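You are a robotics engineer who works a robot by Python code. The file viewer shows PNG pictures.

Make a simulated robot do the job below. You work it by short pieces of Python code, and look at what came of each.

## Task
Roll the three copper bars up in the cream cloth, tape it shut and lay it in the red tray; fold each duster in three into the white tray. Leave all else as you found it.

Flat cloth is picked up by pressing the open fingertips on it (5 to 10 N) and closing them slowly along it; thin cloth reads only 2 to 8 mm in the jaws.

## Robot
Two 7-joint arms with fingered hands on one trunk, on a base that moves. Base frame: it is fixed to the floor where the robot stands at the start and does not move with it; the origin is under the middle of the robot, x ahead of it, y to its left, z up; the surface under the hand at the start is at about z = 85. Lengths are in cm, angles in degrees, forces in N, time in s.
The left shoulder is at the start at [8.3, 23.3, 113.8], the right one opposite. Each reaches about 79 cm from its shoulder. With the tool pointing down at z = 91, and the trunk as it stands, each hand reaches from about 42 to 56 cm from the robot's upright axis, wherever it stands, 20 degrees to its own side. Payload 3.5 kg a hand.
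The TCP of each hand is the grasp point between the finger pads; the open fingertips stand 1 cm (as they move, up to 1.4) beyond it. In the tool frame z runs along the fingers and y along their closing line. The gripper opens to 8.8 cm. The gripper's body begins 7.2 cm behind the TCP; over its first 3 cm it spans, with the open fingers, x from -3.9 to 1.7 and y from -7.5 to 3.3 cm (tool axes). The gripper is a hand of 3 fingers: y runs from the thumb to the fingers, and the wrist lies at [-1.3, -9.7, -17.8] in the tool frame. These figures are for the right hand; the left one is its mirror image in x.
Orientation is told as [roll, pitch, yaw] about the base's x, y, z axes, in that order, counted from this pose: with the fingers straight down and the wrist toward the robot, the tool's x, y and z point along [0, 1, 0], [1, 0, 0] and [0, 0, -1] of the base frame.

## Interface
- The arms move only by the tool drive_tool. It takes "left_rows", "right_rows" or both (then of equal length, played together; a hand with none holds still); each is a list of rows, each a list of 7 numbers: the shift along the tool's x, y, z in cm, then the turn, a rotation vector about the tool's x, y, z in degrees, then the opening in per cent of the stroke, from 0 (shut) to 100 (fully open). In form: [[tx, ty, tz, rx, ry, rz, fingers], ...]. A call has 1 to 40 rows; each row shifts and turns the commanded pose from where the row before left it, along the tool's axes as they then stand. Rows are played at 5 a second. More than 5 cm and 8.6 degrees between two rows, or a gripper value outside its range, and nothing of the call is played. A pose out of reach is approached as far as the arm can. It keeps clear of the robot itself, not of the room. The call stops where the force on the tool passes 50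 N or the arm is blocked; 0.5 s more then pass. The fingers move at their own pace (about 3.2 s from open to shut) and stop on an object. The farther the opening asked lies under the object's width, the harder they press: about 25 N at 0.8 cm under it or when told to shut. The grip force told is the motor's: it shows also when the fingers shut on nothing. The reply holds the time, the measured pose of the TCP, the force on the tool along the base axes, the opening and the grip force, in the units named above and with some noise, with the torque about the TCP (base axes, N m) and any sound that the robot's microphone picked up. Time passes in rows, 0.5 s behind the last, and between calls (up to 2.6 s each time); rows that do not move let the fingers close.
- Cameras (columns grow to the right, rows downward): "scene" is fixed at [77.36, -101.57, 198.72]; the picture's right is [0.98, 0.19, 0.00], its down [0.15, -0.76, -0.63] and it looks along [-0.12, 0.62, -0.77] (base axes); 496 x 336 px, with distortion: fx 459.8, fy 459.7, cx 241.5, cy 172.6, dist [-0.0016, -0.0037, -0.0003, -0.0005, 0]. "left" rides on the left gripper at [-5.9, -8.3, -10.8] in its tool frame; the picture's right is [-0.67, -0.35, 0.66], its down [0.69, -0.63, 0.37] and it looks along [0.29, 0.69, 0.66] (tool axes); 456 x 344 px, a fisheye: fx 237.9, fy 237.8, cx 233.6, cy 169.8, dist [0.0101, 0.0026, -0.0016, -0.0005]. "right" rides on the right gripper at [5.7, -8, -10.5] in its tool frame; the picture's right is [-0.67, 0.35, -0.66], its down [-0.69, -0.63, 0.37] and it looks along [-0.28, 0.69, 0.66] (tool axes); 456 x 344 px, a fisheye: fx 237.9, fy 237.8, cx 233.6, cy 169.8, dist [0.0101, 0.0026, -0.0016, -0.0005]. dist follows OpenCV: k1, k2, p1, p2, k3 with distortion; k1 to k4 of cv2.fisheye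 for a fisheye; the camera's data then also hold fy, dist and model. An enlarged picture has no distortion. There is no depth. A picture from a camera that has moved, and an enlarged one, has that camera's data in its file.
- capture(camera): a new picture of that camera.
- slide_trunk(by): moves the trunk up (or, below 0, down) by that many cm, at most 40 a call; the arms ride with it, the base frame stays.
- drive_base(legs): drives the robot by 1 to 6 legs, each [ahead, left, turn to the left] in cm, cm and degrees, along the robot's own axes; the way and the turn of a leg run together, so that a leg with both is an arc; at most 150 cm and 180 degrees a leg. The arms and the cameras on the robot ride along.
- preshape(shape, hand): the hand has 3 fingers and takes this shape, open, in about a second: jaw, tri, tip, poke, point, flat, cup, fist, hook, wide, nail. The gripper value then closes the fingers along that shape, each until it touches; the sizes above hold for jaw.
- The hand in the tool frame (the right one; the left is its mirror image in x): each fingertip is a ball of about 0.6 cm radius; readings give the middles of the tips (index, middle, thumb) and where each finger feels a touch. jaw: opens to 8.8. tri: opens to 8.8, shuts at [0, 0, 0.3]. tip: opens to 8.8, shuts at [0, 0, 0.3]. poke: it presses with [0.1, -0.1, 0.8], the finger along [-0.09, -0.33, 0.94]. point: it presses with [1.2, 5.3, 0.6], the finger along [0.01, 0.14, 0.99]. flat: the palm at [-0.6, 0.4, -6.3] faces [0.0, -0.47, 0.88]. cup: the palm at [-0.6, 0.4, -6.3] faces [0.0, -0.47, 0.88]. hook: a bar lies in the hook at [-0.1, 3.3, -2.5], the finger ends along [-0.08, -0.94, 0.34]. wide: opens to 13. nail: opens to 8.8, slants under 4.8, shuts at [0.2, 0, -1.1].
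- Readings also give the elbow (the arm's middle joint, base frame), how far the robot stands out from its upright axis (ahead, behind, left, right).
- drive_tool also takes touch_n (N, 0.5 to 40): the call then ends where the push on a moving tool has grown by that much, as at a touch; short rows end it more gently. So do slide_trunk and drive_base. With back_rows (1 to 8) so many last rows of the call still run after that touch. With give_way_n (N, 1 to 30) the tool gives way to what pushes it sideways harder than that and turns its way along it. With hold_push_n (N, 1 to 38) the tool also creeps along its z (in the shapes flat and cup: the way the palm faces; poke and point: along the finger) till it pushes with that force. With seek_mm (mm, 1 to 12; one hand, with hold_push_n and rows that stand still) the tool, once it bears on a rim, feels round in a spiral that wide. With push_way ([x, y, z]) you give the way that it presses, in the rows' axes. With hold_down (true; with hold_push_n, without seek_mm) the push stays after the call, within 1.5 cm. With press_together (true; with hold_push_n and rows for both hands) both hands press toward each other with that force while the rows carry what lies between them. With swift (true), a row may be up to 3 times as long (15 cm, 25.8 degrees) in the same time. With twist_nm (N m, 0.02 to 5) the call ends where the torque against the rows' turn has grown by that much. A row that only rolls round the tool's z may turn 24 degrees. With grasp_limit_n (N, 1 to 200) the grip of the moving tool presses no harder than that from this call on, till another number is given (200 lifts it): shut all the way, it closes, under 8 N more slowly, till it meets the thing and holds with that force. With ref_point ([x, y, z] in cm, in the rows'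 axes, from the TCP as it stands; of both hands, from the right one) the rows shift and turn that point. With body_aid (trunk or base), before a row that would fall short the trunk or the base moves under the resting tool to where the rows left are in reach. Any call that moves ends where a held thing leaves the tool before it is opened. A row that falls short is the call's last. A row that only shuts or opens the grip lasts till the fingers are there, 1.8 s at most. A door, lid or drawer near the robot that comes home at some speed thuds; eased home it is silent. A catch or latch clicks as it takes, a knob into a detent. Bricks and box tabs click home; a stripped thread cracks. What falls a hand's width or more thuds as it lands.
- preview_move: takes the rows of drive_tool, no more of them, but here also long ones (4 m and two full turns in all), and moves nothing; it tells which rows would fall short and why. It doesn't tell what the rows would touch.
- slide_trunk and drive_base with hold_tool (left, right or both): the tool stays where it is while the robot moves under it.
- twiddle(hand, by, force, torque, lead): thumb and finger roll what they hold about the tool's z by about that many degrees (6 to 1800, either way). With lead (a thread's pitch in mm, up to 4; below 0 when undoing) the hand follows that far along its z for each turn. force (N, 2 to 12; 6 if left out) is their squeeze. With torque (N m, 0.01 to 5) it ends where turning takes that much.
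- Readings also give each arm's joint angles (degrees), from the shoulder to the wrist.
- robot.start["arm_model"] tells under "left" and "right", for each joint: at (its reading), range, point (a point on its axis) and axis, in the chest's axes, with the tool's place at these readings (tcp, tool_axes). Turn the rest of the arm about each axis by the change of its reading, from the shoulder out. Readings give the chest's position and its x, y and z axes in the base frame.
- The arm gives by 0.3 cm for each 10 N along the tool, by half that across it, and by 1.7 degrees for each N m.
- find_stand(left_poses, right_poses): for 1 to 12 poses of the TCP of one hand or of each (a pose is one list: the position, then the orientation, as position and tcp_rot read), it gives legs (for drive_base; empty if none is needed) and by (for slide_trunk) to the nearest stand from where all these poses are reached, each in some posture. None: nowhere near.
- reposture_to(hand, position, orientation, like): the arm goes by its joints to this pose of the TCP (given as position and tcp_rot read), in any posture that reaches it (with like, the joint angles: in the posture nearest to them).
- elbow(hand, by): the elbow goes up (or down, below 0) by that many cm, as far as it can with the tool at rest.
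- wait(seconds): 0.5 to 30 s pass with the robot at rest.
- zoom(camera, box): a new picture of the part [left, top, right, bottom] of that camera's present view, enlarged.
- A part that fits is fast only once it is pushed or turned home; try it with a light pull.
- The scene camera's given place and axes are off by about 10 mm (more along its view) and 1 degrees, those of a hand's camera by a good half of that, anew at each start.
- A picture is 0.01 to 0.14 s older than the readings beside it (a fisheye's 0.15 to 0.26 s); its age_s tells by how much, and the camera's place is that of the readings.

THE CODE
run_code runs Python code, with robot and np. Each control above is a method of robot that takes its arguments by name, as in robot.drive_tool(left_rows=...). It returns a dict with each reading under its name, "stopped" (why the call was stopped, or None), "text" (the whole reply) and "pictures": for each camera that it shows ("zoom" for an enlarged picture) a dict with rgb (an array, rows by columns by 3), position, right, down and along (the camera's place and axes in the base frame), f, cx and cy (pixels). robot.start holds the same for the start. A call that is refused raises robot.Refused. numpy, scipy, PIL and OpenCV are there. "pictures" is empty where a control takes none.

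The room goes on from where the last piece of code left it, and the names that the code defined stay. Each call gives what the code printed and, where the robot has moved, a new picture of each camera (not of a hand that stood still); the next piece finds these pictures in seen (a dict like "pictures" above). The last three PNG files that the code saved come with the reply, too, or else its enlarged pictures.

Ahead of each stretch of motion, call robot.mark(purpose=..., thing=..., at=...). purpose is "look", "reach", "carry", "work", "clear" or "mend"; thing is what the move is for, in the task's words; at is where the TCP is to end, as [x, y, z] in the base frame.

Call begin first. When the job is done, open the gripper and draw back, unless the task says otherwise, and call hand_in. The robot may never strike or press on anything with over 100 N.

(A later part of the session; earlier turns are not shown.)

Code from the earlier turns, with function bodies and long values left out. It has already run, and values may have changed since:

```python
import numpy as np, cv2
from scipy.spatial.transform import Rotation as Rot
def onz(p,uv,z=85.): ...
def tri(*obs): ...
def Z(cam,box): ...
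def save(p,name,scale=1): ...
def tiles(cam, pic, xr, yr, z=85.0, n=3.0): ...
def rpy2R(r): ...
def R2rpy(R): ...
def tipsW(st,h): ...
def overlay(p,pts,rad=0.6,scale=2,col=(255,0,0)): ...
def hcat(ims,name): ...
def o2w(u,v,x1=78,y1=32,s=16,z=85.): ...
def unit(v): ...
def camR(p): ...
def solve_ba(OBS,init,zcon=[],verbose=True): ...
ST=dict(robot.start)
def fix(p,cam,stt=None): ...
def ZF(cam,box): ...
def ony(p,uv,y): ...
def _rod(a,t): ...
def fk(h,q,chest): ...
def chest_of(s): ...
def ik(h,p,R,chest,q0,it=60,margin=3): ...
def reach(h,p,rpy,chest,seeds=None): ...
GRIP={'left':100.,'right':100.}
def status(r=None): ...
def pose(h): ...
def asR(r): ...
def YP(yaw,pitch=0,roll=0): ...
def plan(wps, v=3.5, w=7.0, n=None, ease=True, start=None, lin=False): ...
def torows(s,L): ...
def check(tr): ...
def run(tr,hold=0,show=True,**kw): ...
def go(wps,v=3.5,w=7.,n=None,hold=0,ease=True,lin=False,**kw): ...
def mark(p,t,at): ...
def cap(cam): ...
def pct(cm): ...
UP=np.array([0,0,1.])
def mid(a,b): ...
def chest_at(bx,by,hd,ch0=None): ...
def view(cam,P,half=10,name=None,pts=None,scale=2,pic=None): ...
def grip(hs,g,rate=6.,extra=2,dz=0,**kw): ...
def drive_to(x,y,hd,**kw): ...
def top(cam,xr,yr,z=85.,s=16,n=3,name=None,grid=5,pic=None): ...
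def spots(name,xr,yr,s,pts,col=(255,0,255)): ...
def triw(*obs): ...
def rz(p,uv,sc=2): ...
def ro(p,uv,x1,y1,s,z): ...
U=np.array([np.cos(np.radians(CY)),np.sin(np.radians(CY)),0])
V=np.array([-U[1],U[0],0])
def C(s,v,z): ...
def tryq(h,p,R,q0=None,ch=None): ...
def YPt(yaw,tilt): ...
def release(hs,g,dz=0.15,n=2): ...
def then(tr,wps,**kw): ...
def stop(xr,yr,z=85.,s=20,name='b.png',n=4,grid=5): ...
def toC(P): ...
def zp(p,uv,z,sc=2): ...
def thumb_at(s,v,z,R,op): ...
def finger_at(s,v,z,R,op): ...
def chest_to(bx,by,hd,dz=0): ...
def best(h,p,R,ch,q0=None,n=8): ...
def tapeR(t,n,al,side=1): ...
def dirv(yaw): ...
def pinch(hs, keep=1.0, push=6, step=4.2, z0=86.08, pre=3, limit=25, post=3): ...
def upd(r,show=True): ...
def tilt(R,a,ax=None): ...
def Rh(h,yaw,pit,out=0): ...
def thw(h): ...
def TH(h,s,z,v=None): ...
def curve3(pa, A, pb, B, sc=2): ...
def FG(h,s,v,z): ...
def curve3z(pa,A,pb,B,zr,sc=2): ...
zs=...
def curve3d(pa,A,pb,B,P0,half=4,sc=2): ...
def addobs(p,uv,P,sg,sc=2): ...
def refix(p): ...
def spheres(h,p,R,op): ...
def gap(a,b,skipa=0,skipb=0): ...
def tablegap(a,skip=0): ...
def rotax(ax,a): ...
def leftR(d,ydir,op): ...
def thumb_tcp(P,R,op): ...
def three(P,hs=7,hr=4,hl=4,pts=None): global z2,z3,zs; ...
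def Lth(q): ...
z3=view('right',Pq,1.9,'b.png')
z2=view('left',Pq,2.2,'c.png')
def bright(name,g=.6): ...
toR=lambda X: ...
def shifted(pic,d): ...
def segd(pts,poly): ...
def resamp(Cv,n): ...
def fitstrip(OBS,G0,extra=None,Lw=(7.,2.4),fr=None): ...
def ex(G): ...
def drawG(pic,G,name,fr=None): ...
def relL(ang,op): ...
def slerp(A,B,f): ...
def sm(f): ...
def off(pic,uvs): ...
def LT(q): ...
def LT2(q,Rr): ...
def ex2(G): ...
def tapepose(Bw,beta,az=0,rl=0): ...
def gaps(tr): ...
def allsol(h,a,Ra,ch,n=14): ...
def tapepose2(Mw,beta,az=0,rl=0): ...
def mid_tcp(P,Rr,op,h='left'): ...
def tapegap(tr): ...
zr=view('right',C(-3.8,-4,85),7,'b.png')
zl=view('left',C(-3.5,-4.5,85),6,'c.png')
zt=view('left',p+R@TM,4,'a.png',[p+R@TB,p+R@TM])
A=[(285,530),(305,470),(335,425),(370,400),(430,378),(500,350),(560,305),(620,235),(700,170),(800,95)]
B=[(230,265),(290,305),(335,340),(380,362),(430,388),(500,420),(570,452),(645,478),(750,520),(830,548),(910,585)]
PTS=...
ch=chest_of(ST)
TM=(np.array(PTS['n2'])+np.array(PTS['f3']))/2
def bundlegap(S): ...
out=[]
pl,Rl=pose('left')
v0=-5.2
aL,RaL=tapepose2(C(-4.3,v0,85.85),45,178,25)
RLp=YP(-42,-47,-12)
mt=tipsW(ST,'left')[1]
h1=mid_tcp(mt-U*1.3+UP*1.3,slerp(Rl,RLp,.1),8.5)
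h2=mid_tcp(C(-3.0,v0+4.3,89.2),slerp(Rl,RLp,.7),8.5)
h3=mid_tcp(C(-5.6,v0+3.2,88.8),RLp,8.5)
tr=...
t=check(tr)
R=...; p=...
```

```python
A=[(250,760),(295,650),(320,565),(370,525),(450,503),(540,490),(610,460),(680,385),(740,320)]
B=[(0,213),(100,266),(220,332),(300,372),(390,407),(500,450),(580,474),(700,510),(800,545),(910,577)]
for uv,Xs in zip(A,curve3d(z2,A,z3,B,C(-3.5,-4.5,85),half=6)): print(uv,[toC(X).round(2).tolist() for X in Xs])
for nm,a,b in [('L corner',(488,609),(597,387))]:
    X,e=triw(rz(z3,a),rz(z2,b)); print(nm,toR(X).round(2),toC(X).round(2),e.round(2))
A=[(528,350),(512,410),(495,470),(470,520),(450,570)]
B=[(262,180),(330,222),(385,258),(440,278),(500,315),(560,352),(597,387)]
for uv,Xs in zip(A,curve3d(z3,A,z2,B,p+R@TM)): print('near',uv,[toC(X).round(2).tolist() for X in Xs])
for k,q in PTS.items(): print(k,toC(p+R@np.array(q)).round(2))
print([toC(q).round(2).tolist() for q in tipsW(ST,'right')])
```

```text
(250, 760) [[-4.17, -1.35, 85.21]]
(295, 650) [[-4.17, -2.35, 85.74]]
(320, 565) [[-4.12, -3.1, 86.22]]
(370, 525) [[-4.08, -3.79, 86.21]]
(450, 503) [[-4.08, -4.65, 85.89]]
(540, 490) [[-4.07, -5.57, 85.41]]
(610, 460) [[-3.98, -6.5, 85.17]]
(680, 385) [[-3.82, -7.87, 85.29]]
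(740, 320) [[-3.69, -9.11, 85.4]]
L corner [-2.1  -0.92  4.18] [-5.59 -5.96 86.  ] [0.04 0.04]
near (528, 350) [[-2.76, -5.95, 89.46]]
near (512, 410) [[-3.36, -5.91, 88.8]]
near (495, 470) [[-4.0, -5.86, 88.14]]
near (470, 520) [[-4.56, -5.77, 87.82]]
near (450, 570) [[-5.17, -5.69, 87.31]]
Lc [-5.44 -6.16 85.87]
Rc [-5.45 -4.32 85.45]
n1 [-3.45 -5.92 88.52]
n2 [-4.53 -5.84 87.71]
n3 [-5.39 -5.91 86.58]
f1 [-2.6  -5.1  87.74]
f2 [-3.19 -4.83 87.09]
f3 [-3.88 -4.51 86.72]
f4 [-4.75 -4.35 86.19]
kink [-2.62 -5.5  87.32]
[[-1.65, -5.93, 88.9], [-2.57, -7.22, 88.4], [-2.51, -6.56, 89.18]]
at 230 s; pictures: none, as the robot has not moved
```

```python
p,R=pose('right'); pl,Rl=pose('left'); ML=np.array(ST['left_fingertips'][1])
def MT(P,Rr=None): return P-(Rl if Rr is None else Rr)@ML
aL2=p-UP*1.45+U*.1
tr=plan({'left':[(MT(C(-5.3,-3.6,88.3)),None),(MT(C(-4.5,-5.0,87.1)),None),(MT(C(-3.85,-5.2,86.25)),None)],'right':[(p-UP*1.0+U*.05,None),(aL2,None),(aL2,None)]},v=.5)
print(gaps(tr))
mark('work','tape',MT(C(-3.55,-5.2,85.7)))
r=run(tr)
r=go({'left':[(MT(C(-3.55,-5.2,85.85)),None),(MT(C(-3.5,-5.2,85.5)),None)]},v=.15,ease=False,touch_n=7)
print([toC(q).round(2).tolist() for q in tipsW(ST,'left')],ST.get('left_touch'))
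P=C(-3.8,-5.2,85.8); three(P,6,4,4)
```

```text
[(4.0, 3.5, 2.3), (3.6, 3.4, 2.1), (3.3, 3.3, 1.8), (2.9, 3.1, 1.6), (2.5, 2.9, 1.4), (2.1, 2.6, 1.3), (1.7, 2.3, 1.1), (1.4, 1.9, 1.1), (1.2, 1.5, 1.0), (0.9, 1.1, 1.0), (0.8, 0.8, 1.0), (0.7, 0.6, 1.0)]
t 233.2 stopped: None | base [-13.88, -22.64, -6.5]
  l [34.18, -35.32, 83.16] [-12.0, -46.8, -42.0] F [2.3, 3.9, 0.2] open 8.22 grip 0.0 q [45, 32, -64, 104, -29, -33, 100]
  r [39.06, -38.78, 87.73] [36.9, 35.9, -4.0] F [0.6, -1.4, 0.3] open 0.0 grip 7.0 q [50, 15, -1, 84, 96, -135, 97]
  > left joints allow a turn about the tool's z of: [260.0, -70.0]
  > right joints allow a turn about the tool's z of: [80.0, -100.0]
t 235.3 stopped: stopped in row 7 (left hand): the force on the tool changed by as much as was asked; the commanded pose now lies on the row's line, as far along as the tool got | base [-13.88, -22.64, -6.5]
  l [34.56, -35.35, 82.73] [-11.5, -47.5, -42.7] F [-0.7, 0.8, 2.8] open 8.2 grip 0.1 q [44, 31, -63, 102, -32, -30, 100]
  r [39.06, -38.77, 87.72] [36.9, 35.9, -4.0] F [2.6, 0.0, -0.7] open 0.0 grip 6.4 q [50, 15, -1, 84, 96, -135, 97]
  > left joints allow a turn about the tool's z of: [270.0, -70.0]
  > stopped in row 7 (left hand): the force on the tool changed by as much as was asked; the commanded pose now lies on the row's line, as far along as the tool got
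[[-4.46, -6.29, 86.18], [-3.34, -5.18, 85.98], [-9.49, -1.86, 79.0]] None
at 235 s; pictures: scene, right, left, a.png, b.png, c.png
```

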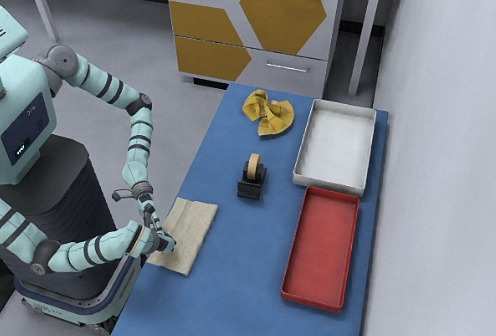

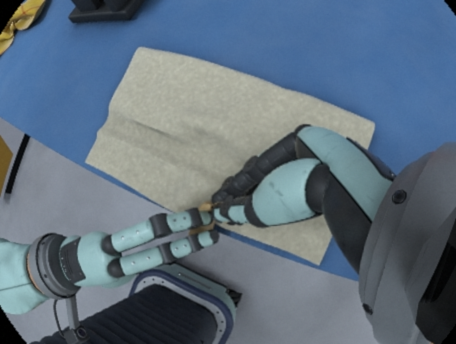

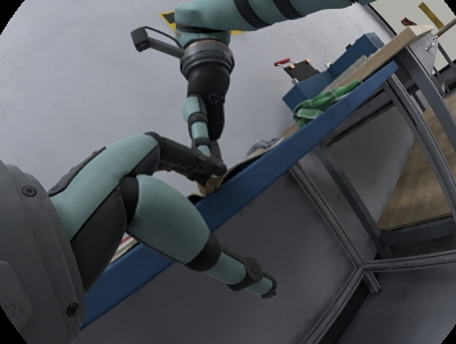

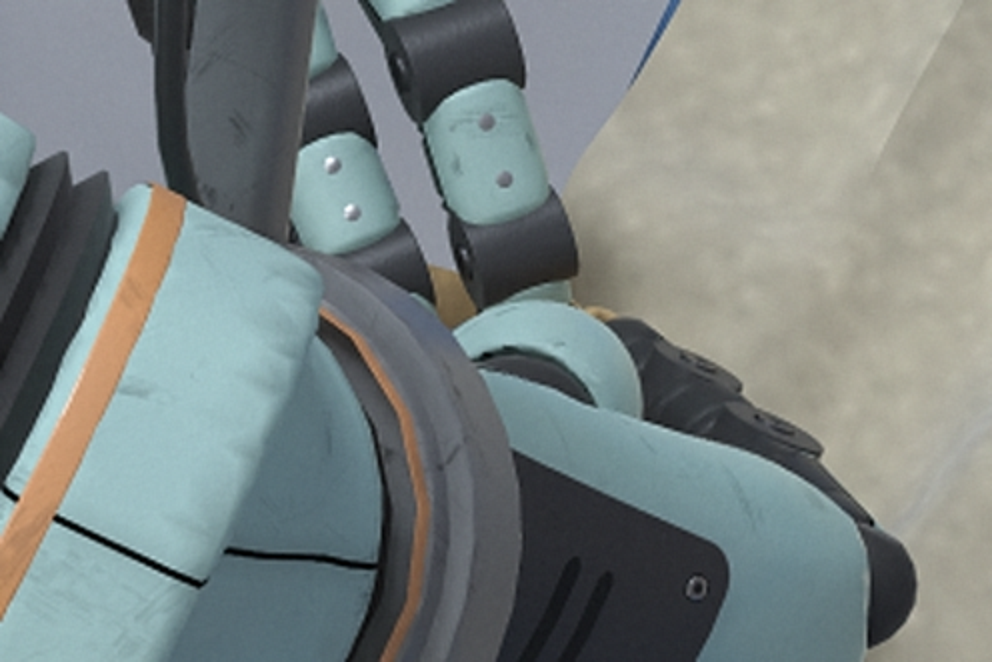

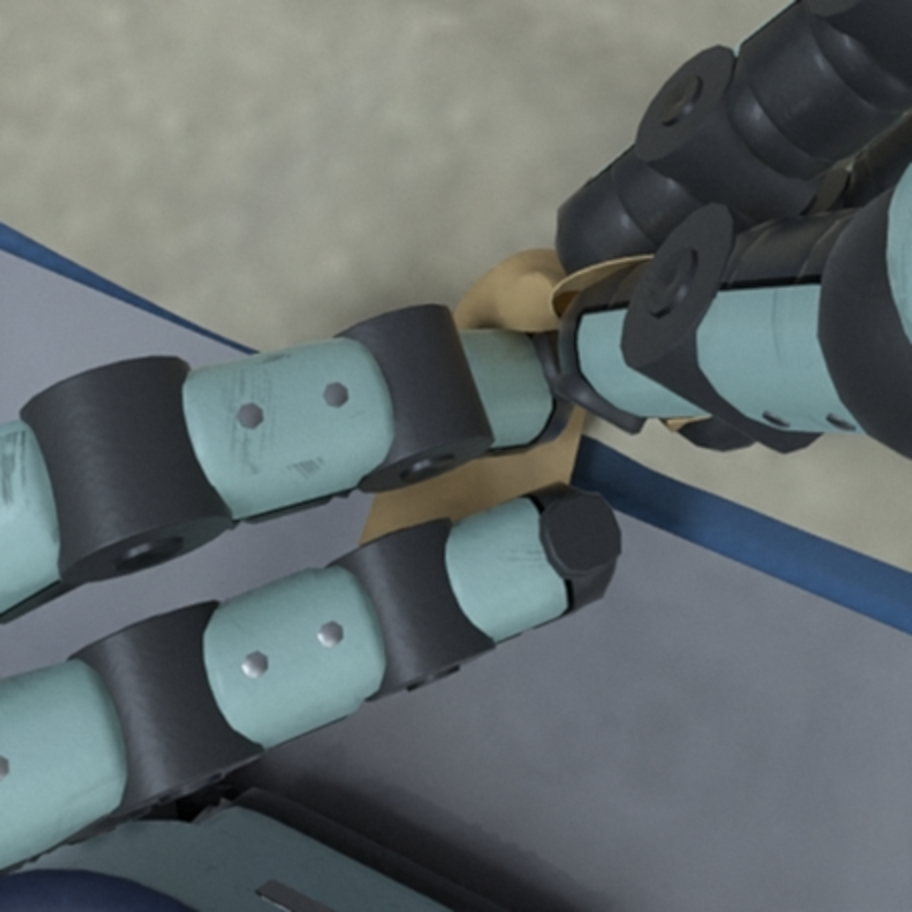

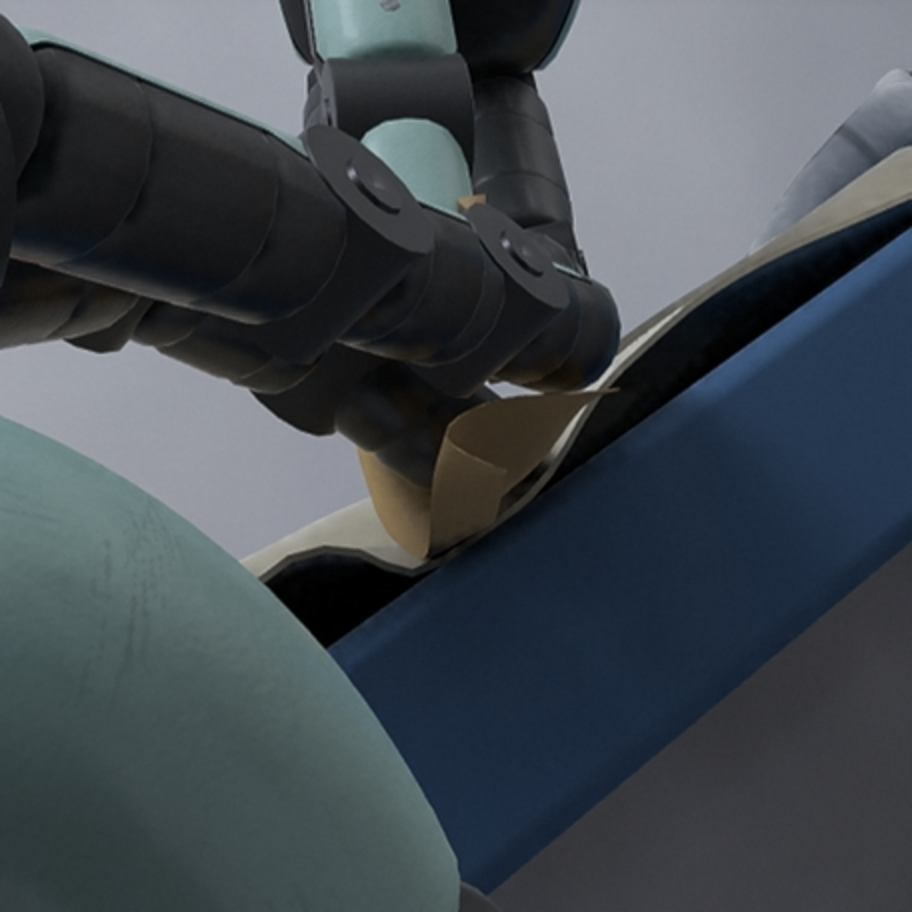

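```python
zc=view('left',C(-4,-5.5,85.5),1.9,'c.png',[C(-4.05,-5.2,85.2),C(-4.05,-6.2,85.2)]); bright('c.png',.5)
zb=view('right',C(-3.8,-5.5,85.5),2.2,'b.png',[C(-4.05,-5.2,85.2),C(-4.05,-6.2,85.2)]); bright('b.png',.7)
print(toC(zc['position']).round(1),toC(zb['position']).round(1))
```

```text
[-21.5   2.   84.7] [ -1.8  -9.  103.7]
at 235 s; pictures: c.png, b.png
```

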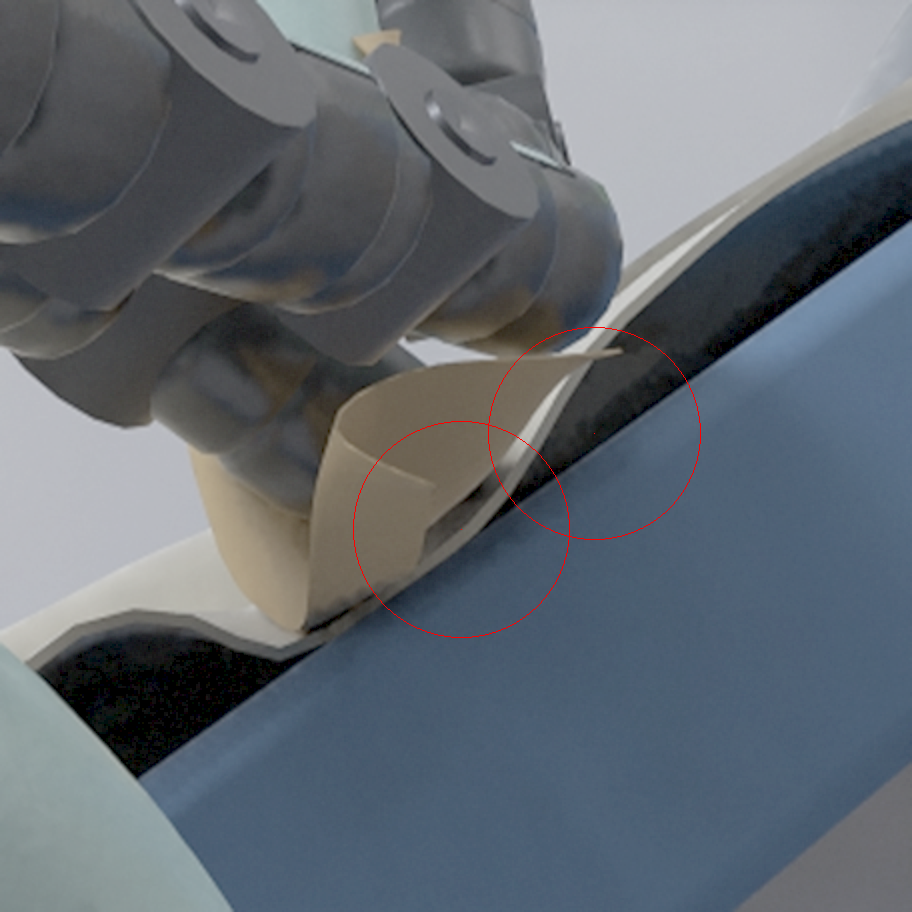

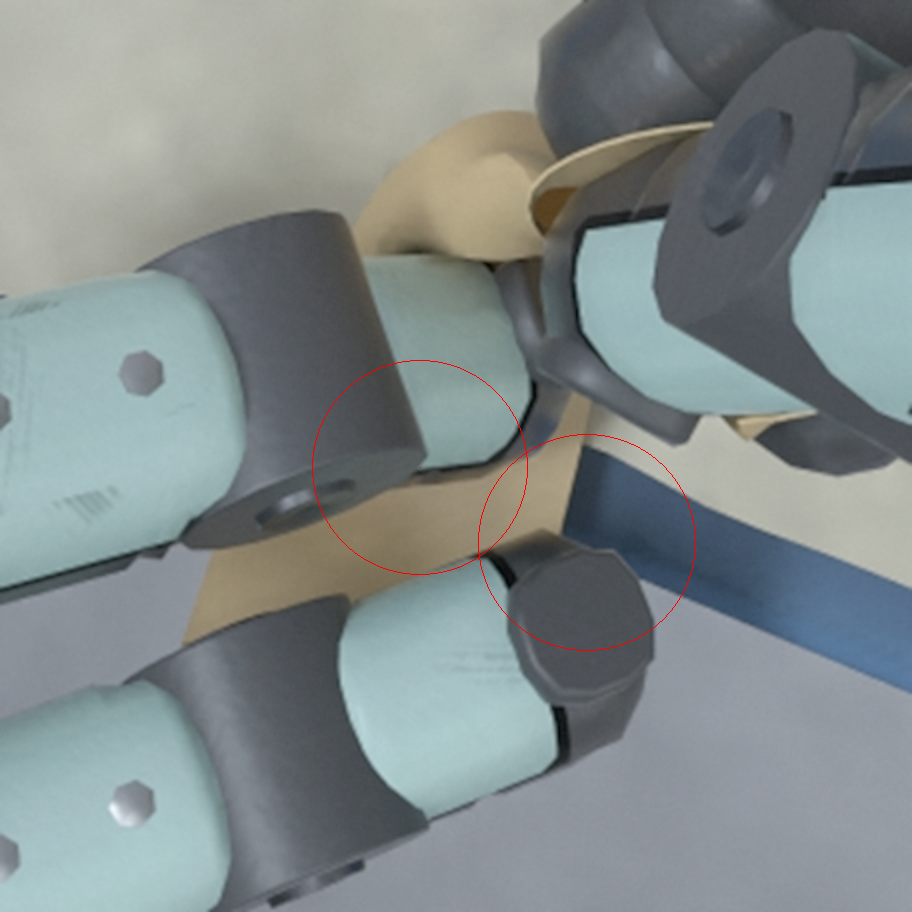

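```python
p,R=pose('right'); pl,Rl=pose('left'); print(R.round(2))
a1=p+R[:,1]*.3+UP*.15
mark('clear','tape',a1+U*1.5-V*2.2+UP*1.2)
r=run({'right':[(p+(a1-p)*f,R,pct(1.6)) for f in (.3,.6,1,1)]})
P=C(-3,-6,86.5); three(P,6,4,4)
```

```text
[[ 0.41  0.81 -0.43]
 [ 0.77 -0.06  0.63]
 [ 0.49 -0.59 -0.65]]
t 237.1 stopped: None | base [-13.88, -22.64, -6.5]
  l [34.53, -35.25, 82.58] [-12.3, -46.5, -42.1] F [0.4, 3.0, 0.8] open 8.53 grip 0.1 q [44, 32, -64, 103, -30, -31, 100]
  r [39.29, -38.8, 87.65] [37.0, 35.9, -4.0] F [1.2, -0.5, 1.4] open 1.81 grip 0.1 q [50, 15, -1, 83, 95, -134, 96]
  > right joints allow a turn about the tool's z of: [80.0, -100.0]
at 237 s; pictures: scene, right, left, a.png, b.png, c.png
```

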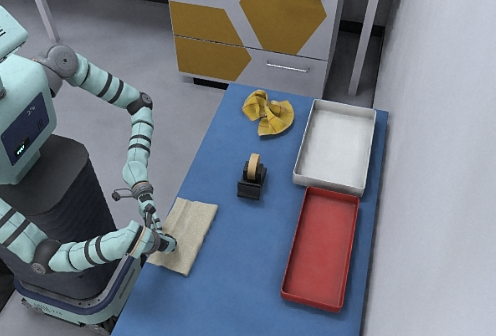

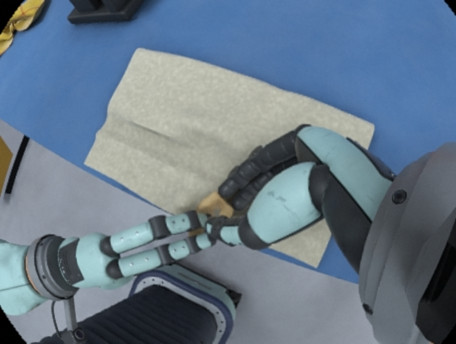

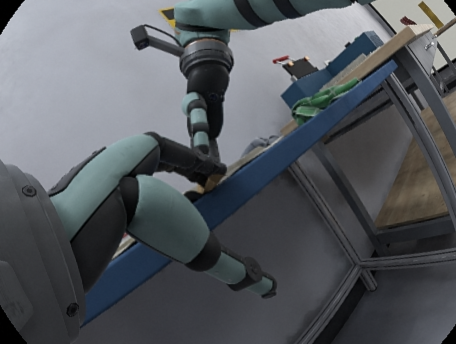

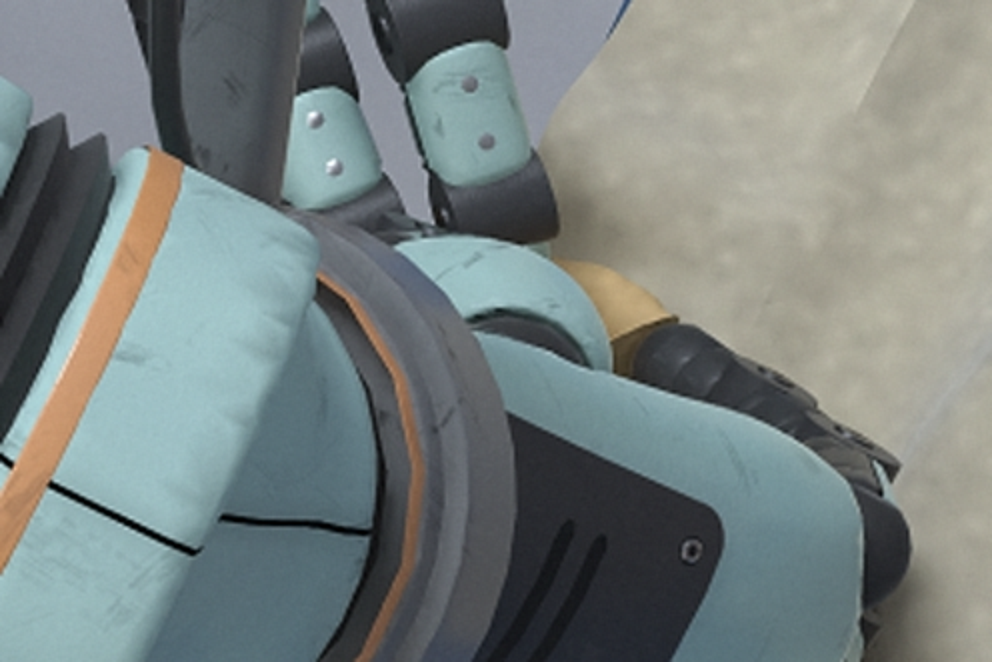

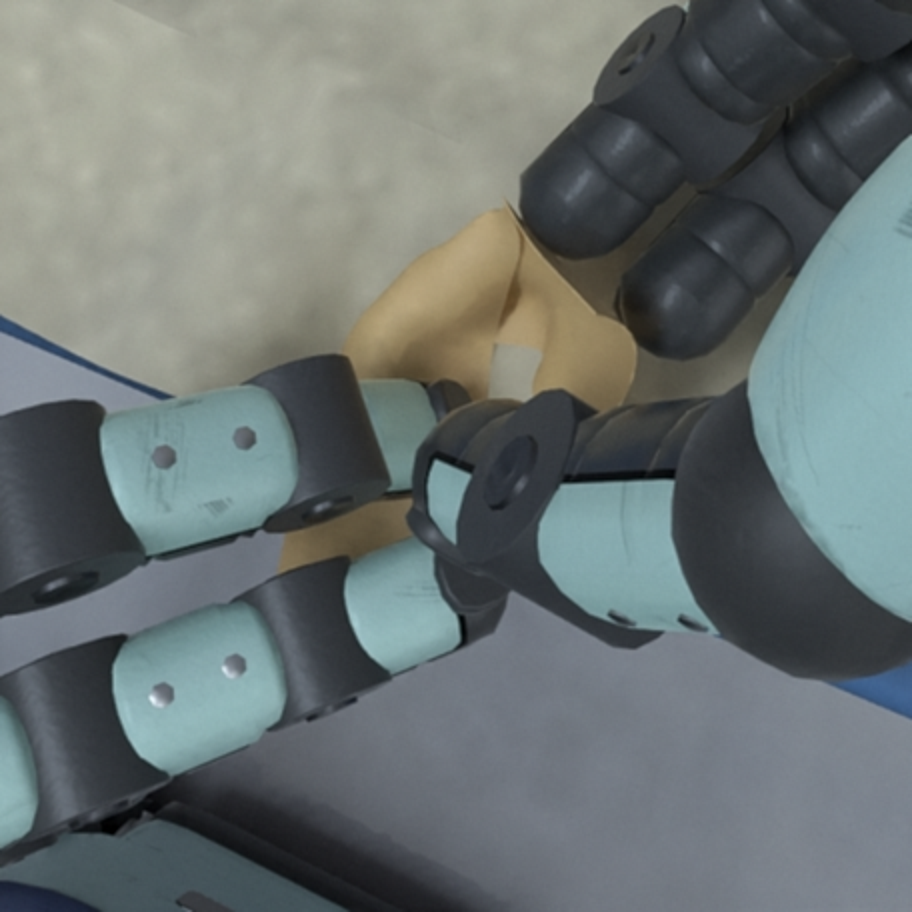

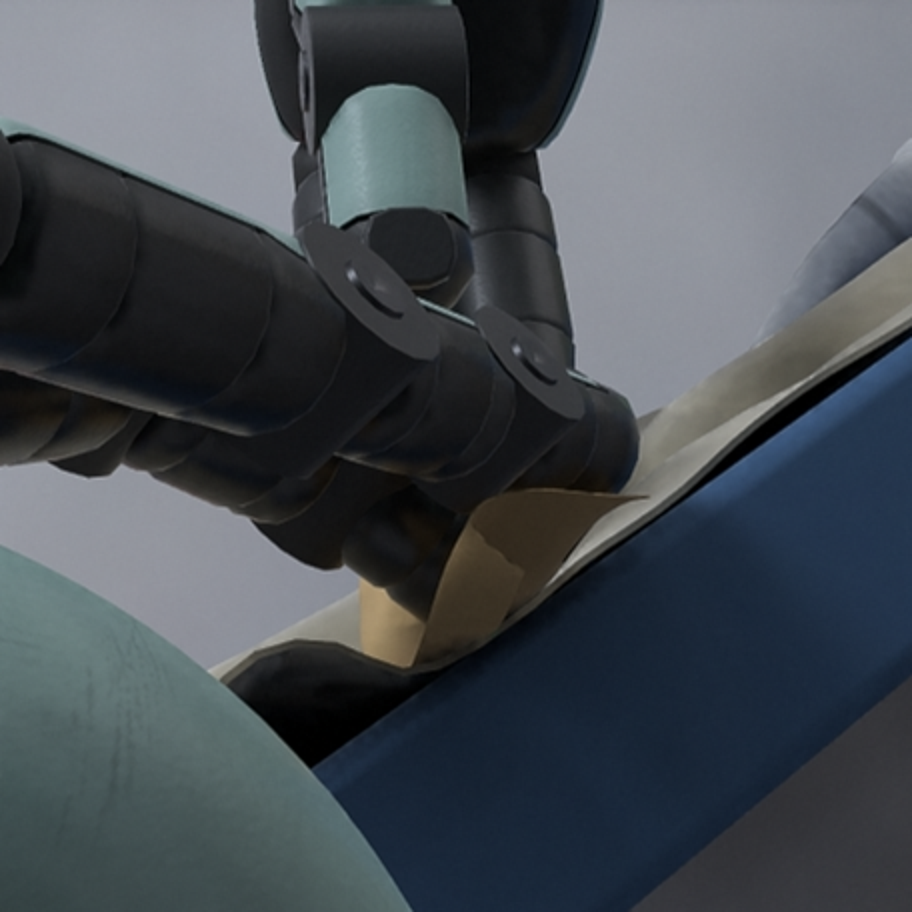

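```python
p,R=pose('right'); pl,Rl=pose('left')
RG=YPt(0,0); RGr=Rot.from_rotvec(U*np.radians(22)).as_matrix()@RG; RGl=Rot.from_rotvec(U*np.radians(-22)).as_matrix()@RG
a2=C(2.5,-10.5,91.5)
tr=plan({'right':[(p+U*.9-V*.9+UP*1.0,None),(a2,slerp(R,RGr,.8),pct(4))]},v=1.1,w=6); tr2={'left':[(pl,Rl,GRIP['left'])]*len(tr['right']),'right':tr['right']}; print(gaps(tr2)); check(tr)
mark('clear','tape',a2); r=run(tr,hold=1)
P=C(-3,-5.5,85.8); three(P,5,4,4); print([toC(q).round(2).tolist() for q in tipsW(ST,'left')])
```

```text
[(1.0, 0.2, 0.8), (1.9, 0.2, 1.3), (2.7, 0.2, 1.9), (3.5, 0.2, 2.5), (4.2, 0.2, 3.1), (4.9, 0.2, 3.6), (5.6, 0.2, 4.2), (6.1, 0.2, 4.7), (6.3, 0.2, 4.9)]
preview(9 rows): every row is in reach
right fingertips at the last pose, as now bent (base frame): [[44.7, -42.6, 91.3], [44.5, -44.0, 90.7], [41.7, -42.8, 91.6]]
t 239.6 stopped: None | base [-13.88, -22.64, -6.5]
  l [34.52, -35.28, 82.56] [-12.3, -46.5, -42.1] F [1.2, 2.5, 1.9] open 8.55 grip 0.0 q [44, 32, -64, 102, -30, -31, 100]
  r [43.2, -43.01, 91.56] [24.6, 7.0, -6.2] F [1.7, -1.5, 0.6] open 3.91 grip 0.0 q [48, 16, 0, 96, 70, -118, 71]
  > right joints allow a turn about the tool's z of: [50.0, -120.0]
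[[-4.44, -6.24, 85.96], [-3.45, -5.18, 85.68], [-9.61, -1.78, 78.89]]
at 240 s; pictures: scene, right, a.png, b.png, c.png
```

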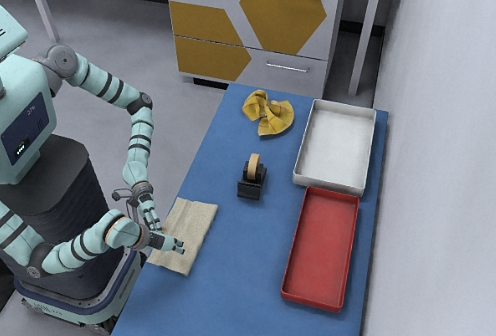

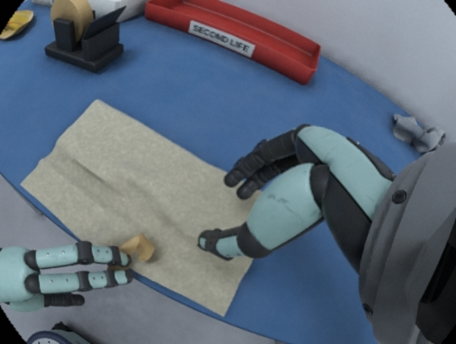

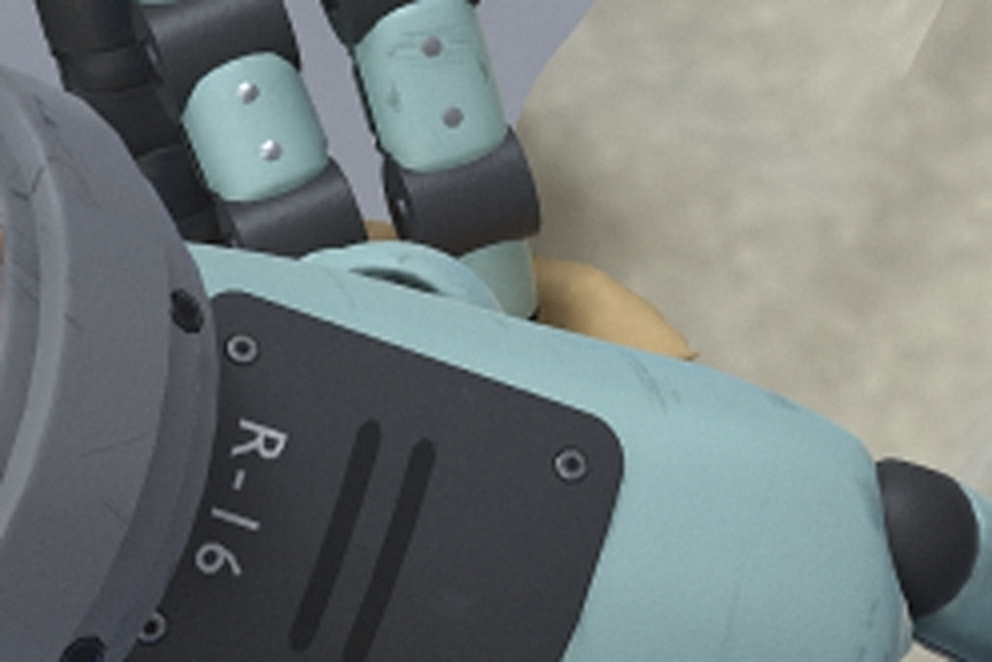

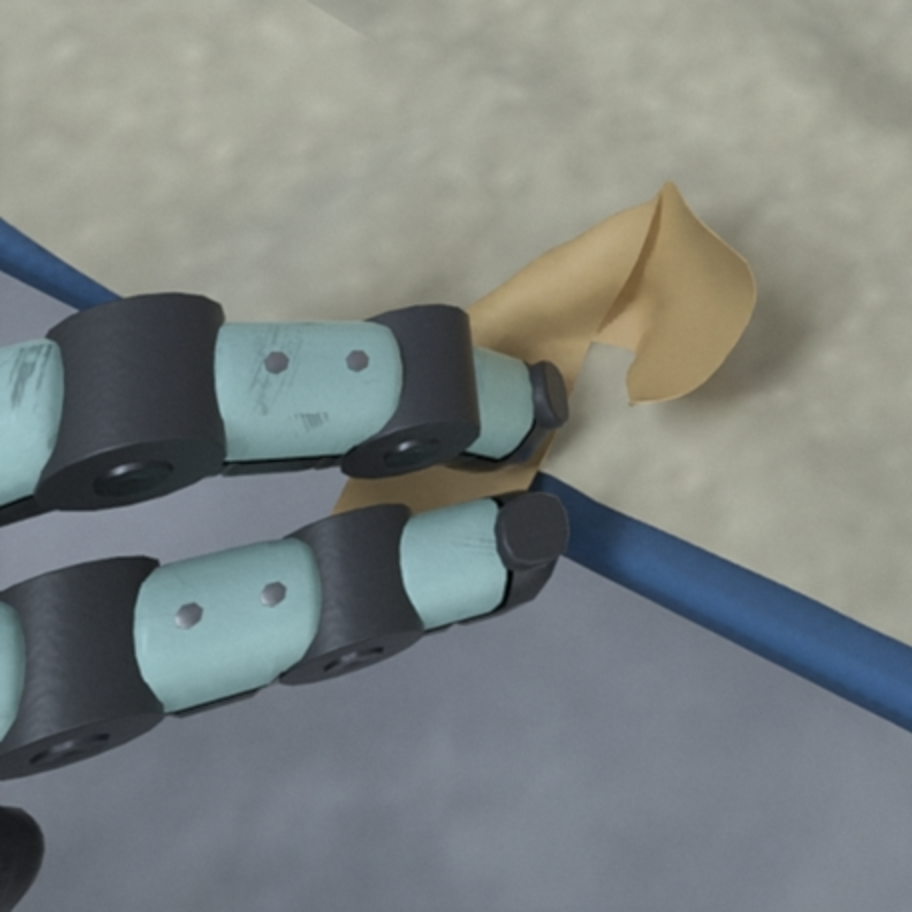

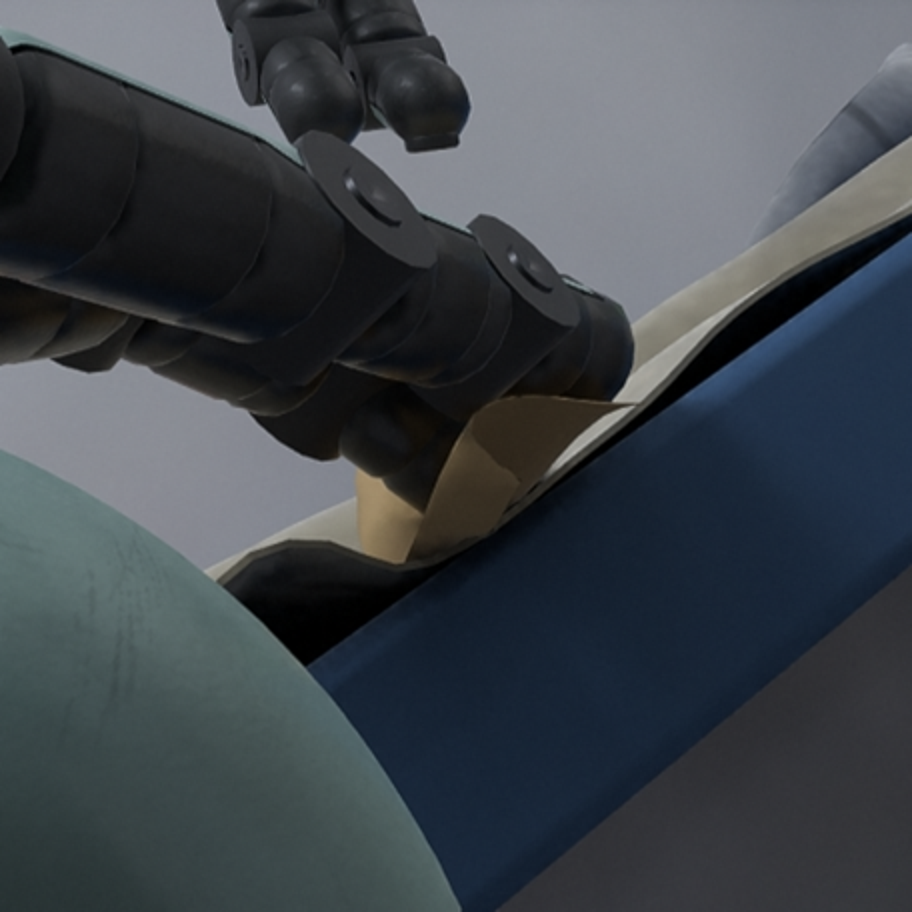

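```python
X,e=triw(rz(z3,(668,183)),rz(zs,(697,357))); print('A near corner',toC(X).round(2),e.round(2))
for nm,uv in [('A mid',(755,285)),('A far',(630,403)),('kink',(592,343)),('tri centre',(690,320)),('near edge seam',(540,472)),('fold',(335,510)),('table edge',(600,535))]:
    print(nm,[toC(zp(z3,uv,z)).round(2).tolist() for z in (85.2,85.7,86.3)])
for nm,uv in [('B near',(638,404)),('B far',(518,478)),('fold end',(470,425))]:
    pos,w=rz(z2,uv); print(nm,[toC(pos+w*k).round(2).tolist() for k in (17.0,17.5,18)])
ch=chest_of(ST)
for yaw,pit,rol in [(50,-25,0),(70,-25,0),(85,-25,0),(70,-35,0),(60,-25,15)]:
    Ra=YP(yaw,pit,rol); a=thumb_tcp(C(-1.5,-6.8,85.8),Ra,0); print((rol,pit,yaw),best('right',a,Ra,ch),gap(spheres('right',a,Ra,0),spheres('left',*pose('left'),8.5)))
def leftroll(beta,phi,az=0):
    R0=Rot.from_euler('z',az,degrees=True).as_matrix()@YPt(0,-(90-beta)); return R0@Rot.from_euler('z',phi,degrees=True).as_matrix()
Ra=YP(70,-25,0); a=thumb_tcp(C(-1.0,-5,85.8),Ra,0)
for az in (0,-20):
  for beta in (25,40):
    q=np.array(ST['left_joint angles']); print('az',az,'beta',beta)
    for phi in range(0,181,30):
        Rb=leftroll(beta,phi,az); b=C(-1,-5,85.3)-5*Rb[:,2]; q,e=ik('left',b,Rb,ch,q); print('  ',phi,q.round(),round(e,1),fk('left',q,ch)[2][3].round(),gap(spheres('left',b,Rb,0),spheres('right',a,Ra,0)),tablegap(spheres('left',b,Rb,0)))
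```

```text
A near corner [-0.77 -5.59 86.83] [0.01 0.01]
A mid [[-0.95, -6.81, 85.2], [-1.05, -6.89, 85.7], [-1.17, -6.97, 86.3]]
A far [[-2.68, -6.34, 85.2], [-2.74, -6.43, 85.7], [-2.81, -6.53, 86.3]]
kink [[-2.33, -5.58, 85.2], [-2.39, -5.69, 85.7], [-2.47, -5.81, 86.3]]
tri centre [[-1.63, -6.39, 85.2], [-1.71, -6.47, 85.7], [-1.81, -6.57, 86.3]]
near edge seam [[-3.68, -5.94, 85.2], [-3.71, -6.03, 85.7], [-3.75, -6.15, 86.3]]
fold [[-4.86, -4.35, 85.2], [-4.86, -4.48, 85.7], [-4.87, -4.64, 86.3]]
table edge [[-3.93, -6.88, 85.2], [-3.96, -6.96, 85.7], [-3.99, -7.04, 86.3]]
B near [[-6.31, -5.55, 85.22], [-5.86, -5.77, 85.23], [-5.42, -5.99, 85.24]]
B far [[-5.86, -4.56, 85.31], [-5.4, -4.75, 85.32], [-4.94, -4.94, 85.33]]
fold end [[-5.86, -4.49, 85.86], [-5.4, -4.69, 85.89], [-4.94, -4.88, 85.92]]
(0, -25, 50) (array([ 33.,  17.,  -4., 100.,  81., -81., -13.]), np.float64(0.0), array([  4., -56.,  87.])) (np.float64(1.0), (np.int64(4), np.int64(8)))
(0, -25, 70) (array([ 41.,  17.,   1.,  85., 103., -99., -26.]), np.float64(0.0), array([  8., -55.,  89.])) (np.float64(0.6), (np.int64(5), np.int64(9)))
(0, -25, 85) (array([  48.,   17.,    1.,   72.,  116., -114.,  -32.]), np.float64(0.02), array([ 12., -55.,  91.])) (np.float64(0.2), (np.int64(5), np.int64(9)))
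(0, -35, 70) (array([ 38.,  16.,   3.,  83., 109., -95., -35.]), np.float64(0.0), array([  7., -55.,  88.])) (np.float64(0.7), (np.int64(4), np.int64(9)))
(15, -25, 60) (array([  43.,   15.,    4.,   79.,  106., -104.,  -15.]), np.float64(0.01), array([  9., -55.,  89.])) (np.float64(0.9), (np.int64(4), np.int64(8)))
az 0 beta 25
   0 [ 32.  -2. -57.  86. -60. -79. 108.] 0.0 [ 7. -6. 85.] (np.float64(2.4), (np.int64(4), np.int64(1))) (np.float64(1.9), 0)
   30 [ 39.  11. -63.  97. -45. -68.  76.] 0.0 [12. -1. 86.] (np.float64(2.5), (np.int64(4), np.int64(1))) (np.float64(1.9), 0)
   60 [ 50.  21. -68. 105. -20. -63.  45.] 0.0 [17.  3. 91.] (np.float64(2.4), (np.int64(10), np.int64(3))) (np.float64(2.0), 0)
   90 [ 66.  28. -76. 109.  11. -65.  21.] 0.0 [23.  3. 98.] (np.float64(2.4), (np.int64(8), np.int64(1))) (np.float64(1.9), 4)
   120 [ 86.  29. -87. 106.  40. -66.  -1.] 0.0 [ 27.  -0. 107.] (np.float64(2.4), (np.int64(8), np.int64(1))) (np.float64(1.9), 4)
   150 [102.  23. -97.  99.  69. -67. -25.] 0.0 [ 27.  -6. 115.] (np.float64(2.5), (np.int64(8), np.int64(1))) (np.float64(1.8), 4)
   180 [ 111.   13. -103.   88.   92.  -77.  -50.] 0.0 [ 25. -12. 118.] (np.float64(2.6), (np.int64(0), np.int64(1))) (np.float64(1.9), 4)
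az 0 beta 40
   0 [ 39.  -0. -56.  94. -30. -90.  97.] 0.0 [10. -6. 86.] (np.float64(1.4), (np.int64(6), np.int64(12))) (np.float64(2.5), 0)
   30 [ 48.  13. -62. 103. -13. -80.  72.] 0.0 [16. -1. 89.] (np.float64(1.3), (np.int64(10), np.int64(12))) (np.float64(2.6), 0)
   60 [ 62.  25. -69. 108.   9. -71.  49.] 0.0 [22.  2. 96.] (np.float64(1.4), (np.int64(6), np.int64(3))) (np.float64(2.7), 0)
   90 [ 80.  32. -80. 107.  33. -59.  25.] 0.0 [ 26.   2. 105.] (np.float64(1.3), (np.int64(10), np.int64(3))) (np.float64(2.6), 4)
   120 [101.  31. -95. 100.  63. -47.  -7.] 0.0 [ 27.  -1. 115.] (np.float64(2.0), (np.int64(8), np.int64(1))) (np.float64(2.5), 4)
   150 [ 114.   23. -105.   90.   99.  -49.  -48.] 0.0 [ 26.  -7. 120.] (np.float64(2.1), (np.int64(8), np.int64(1))) (np.float64(2.4), 4)
   180 [ 116.   13. -106.   78.  118.  -70.  -73.] 0.0 [ 24. -12. 120.] (np.float64(2.2), (np.int64(1), np.int64(7))) (np.float64(2.5), 4)
az -20 beta 25
   0 [ 33.  14. -57.  98. -59. -55. 105.] 0.0 [ 9.  2. 85.] (np.float64(2.1), (np.int64(8), np.int64(5))) (np.float64(1.7), 0)
   30 [ 44.  27. -65. 103. -48. -45.  83.] 0.0 [15.  7. 90.] (np.float64(2.1), (np.int64(8), np.int64(5))) (np.float64(1.6), 0)
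   60 [ 61.  37. -78. 107. -31. -38.  59.] 0.0 [22.  9. 98.] (np.float64(2.3), (np.int64(8), np.int64(5))) (np.float64(1.7), 0)
   90 [ 86.  40. -97. 108. -11. -33.  40.] 0.0 [ 26.   6. 109.] (np.float64(2.5), (np.int64(0), np.int64(5))) (np.float64(1.9), 4)
   120 [ 112.   32. -119.  107.    5.  -27.   25.] 0.0 [ 27.  -2. 120.] (np.float64(2.3), (np.int64(0), np.int64(5))) (np.float64(1.7), 4)
   150 [ 133.   14. -137.  103.   15.  -16.   16.] 0.0 [ 21. -13. 128.] (np.float64(2.3), (np.int64(0), np.int64(5))) (np.float64(1.6), 4)
   180 [ 144.   -3. -144.   97.   81.  -11.  -56.] 0.0 [ 15. -21. 129.] (np.float64(2.4), (np.int64(0), np.int64(5))) (np.float64(1.6), 4)
az -20 beta 40
   0 [ 44.  18. -60. 106. -21. -71.  93.] 0.0 [15.  2. 88.] (np.float64(1.2), (np.int64(9), np.int64(6))) (np.float64(2.4), 0)
   30 [ 58.  32. -71. 109. -11. -56.  76.] 0.0 [21.  7. 95.] (np.float64(1.4), (np.int64(10), np.int64(7))) (np.float64(2.4), 0)
   60 [ 77.  40. -85. 108.  -2. -39.  58.] 0.0 [ 25.   7. 105.] (np.float64(1.7), (np.int64(8), np.int64(6))) (np.float64(2.5), 0)
   90 [ 101.   39. -106.  104.    7.  -21.   41.] 0.0 [ 27.   3. 116.] (np.float64(1.9), (np.int64(0), np.int64(5))) (np.float64(2.5), 4)
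   120 [ 123.   28. -126.   98.    8.   -1.   29.] 0.0 [ 25.  -5. 125.] (np.float64(1.8), (np.int64(0), np.int64(5))) (np.float64(2.4), 4)
   150 [ 136.   12. -140.   91.    1.   16.   22.] 0.0 [ 20. -14. 129.] (np.float64(1.8), (np.int64(1), np.int64(6))) (np.float64(2.3), 4)
   180 [ 142.   -0. -144.   85.  -22.   29.   24.] 0.0 [ 16. -19. 129.] (np.float64(1.9), (np.int64(0), np.int64(5))) (np.float64(2.4), 4)
at 240 s; pictures: none, as the robot has not moved
```

```python
opR=5.5; RPin=YP(62,-14,0); p,R=pose('right'); pl,Rl=pose('left')
a=thumb_tcp(C(-1.0,-5,85.8),RPin,opR)
for beta in (25,40): print(beta,[gap(spheres('left',C(-1,-5,85.3)-5*leftroll(beta,phi)[:,2],leftroll(beta,phi),0),spheres('right',a,RPin,opR))[0] for phi in range(0,181,30)])
a0=thumb_tcp(C(-1.55,-6.55,87.9),RPin,opR); a1=thumb_tcp(C(-1.55,-6.55,86.1),RPin,opR)
tr=plan({'right':[(a0+UP*1.8+U*1.2-V*1.2,slerp(R,RPin,.8),pct(opR)),(a0,RPin),(a1,RPin)]},v=[1.5,.8,.5],w=7)
print(gaps({'left':[(pl,Rl,GRIP['left'])]*len(tr['right']),'right':tr['right']})); t=check(tr)
if 'every row' in t:
    mark('mend','tape',a1); r=run(tr)
    r=go({'right':[(a1-UP*.6,None)]},v=.12,ease=False,touch_n=6)
    print([toC(q).round(2).tolist() for q in tipsW(ST,'right')]); P=C(-3,-5.7,85.6); three(P,5,4,4)
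```

```text
25 [np.float64(2.1), np.float64(2.0), np.float64(1.9), np.float64(2.0), np.float64(2.2), np.float64(2.3), np.float64(0.3)]
40 [np.float64(0.3), np.float64(0.2), np.float64(0.7), np.float64(0.7), np.float64(0.7), np.float64(0.8), np.float64(-0.1)]
[(6.2, 0.1, 5.1), (5.7, 0.1, 5.2), (5.3, 0.1, 5.3), (4.8, 0.1, 5.4), (4.4, 0.1, 5.2), (4.1, 0.1, 5.0), (3.8, 0.1, 4.7), (3.5, 0.1, 4.5), (3.2, 0.1, 4.2), (2.7, 0.1, 3.8), (2.0, 0.1, 3.2), (1.4, 0.1, 2.5), (1.3, 0.1, 1.9), (1.2, 0.1, 1.4), (1.3, 0.1, 0.9), (1.2, 0.1, 0.6), (1.1, 0.1, 0.4)]
preview(17 rows): every row is in reach
right fingertips at the last pose, as now bent (base frame): [[41.8, -33.5, 87.5], [43.2, -34.1, 87.5], [40.0, -38.2, 86.3]]
t 243.6 stopped: None | base [-13.88, -22.64, -6.5]
  l [34.52, -35.27, 82.56] [-12.3, -46.5, -42.1] F [-0.6, -0.5, 1.0] open 8.55 grip 0.1 q [44, 32, -64, 103, -30, -31, 100]
  r [41.05, -35.85, 87.17] [0.5, -14.2, 62.0] F [4.1, -0.9, 1.8] open 5.31 grip 0.1 q [45, 13, -4, 90, 87, -102, -9]
  > right joints allow a turn about the tool's z of: [90.0, -220.0]
t 245.4 stopped: stopped in row 6 (right hand): the force on the tool changed by as much as was asked; the commanded pose now lies on the row's line, as far along as the tool got | base [-13.88, -22.64, -6.5]
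  l [34.51, -35.27, 82.56] [-12.3, -46.5, -42.1] F [0.7, 0.5, 0.6] open 8.55 grip 0.0 q [44, 32, -64, 103, -30, -31, 100]
  r [41.05, -35.98, 86.89] [0.4, -14.1, 62.0] F [0.8, 0.2, 3.2] open 5.26 grip 0.0 q [45, 13, -4, 90, 87, -102, -9]
  > right joints allow a turn about the tool's z of: [90.0, -220.0]
  > stopped in row 6 (right hand): the force on the tool changed by as much as was asked; the commanded pose now lies on the row's line, as far along as the tool got
[[0.42, -0.42, 87.37], [1.77, -1.08, 87.41], [-1.57, -6.71, 85.89]]
at 245 s; pictures: scene, right, a.png, b.png, c.png
```

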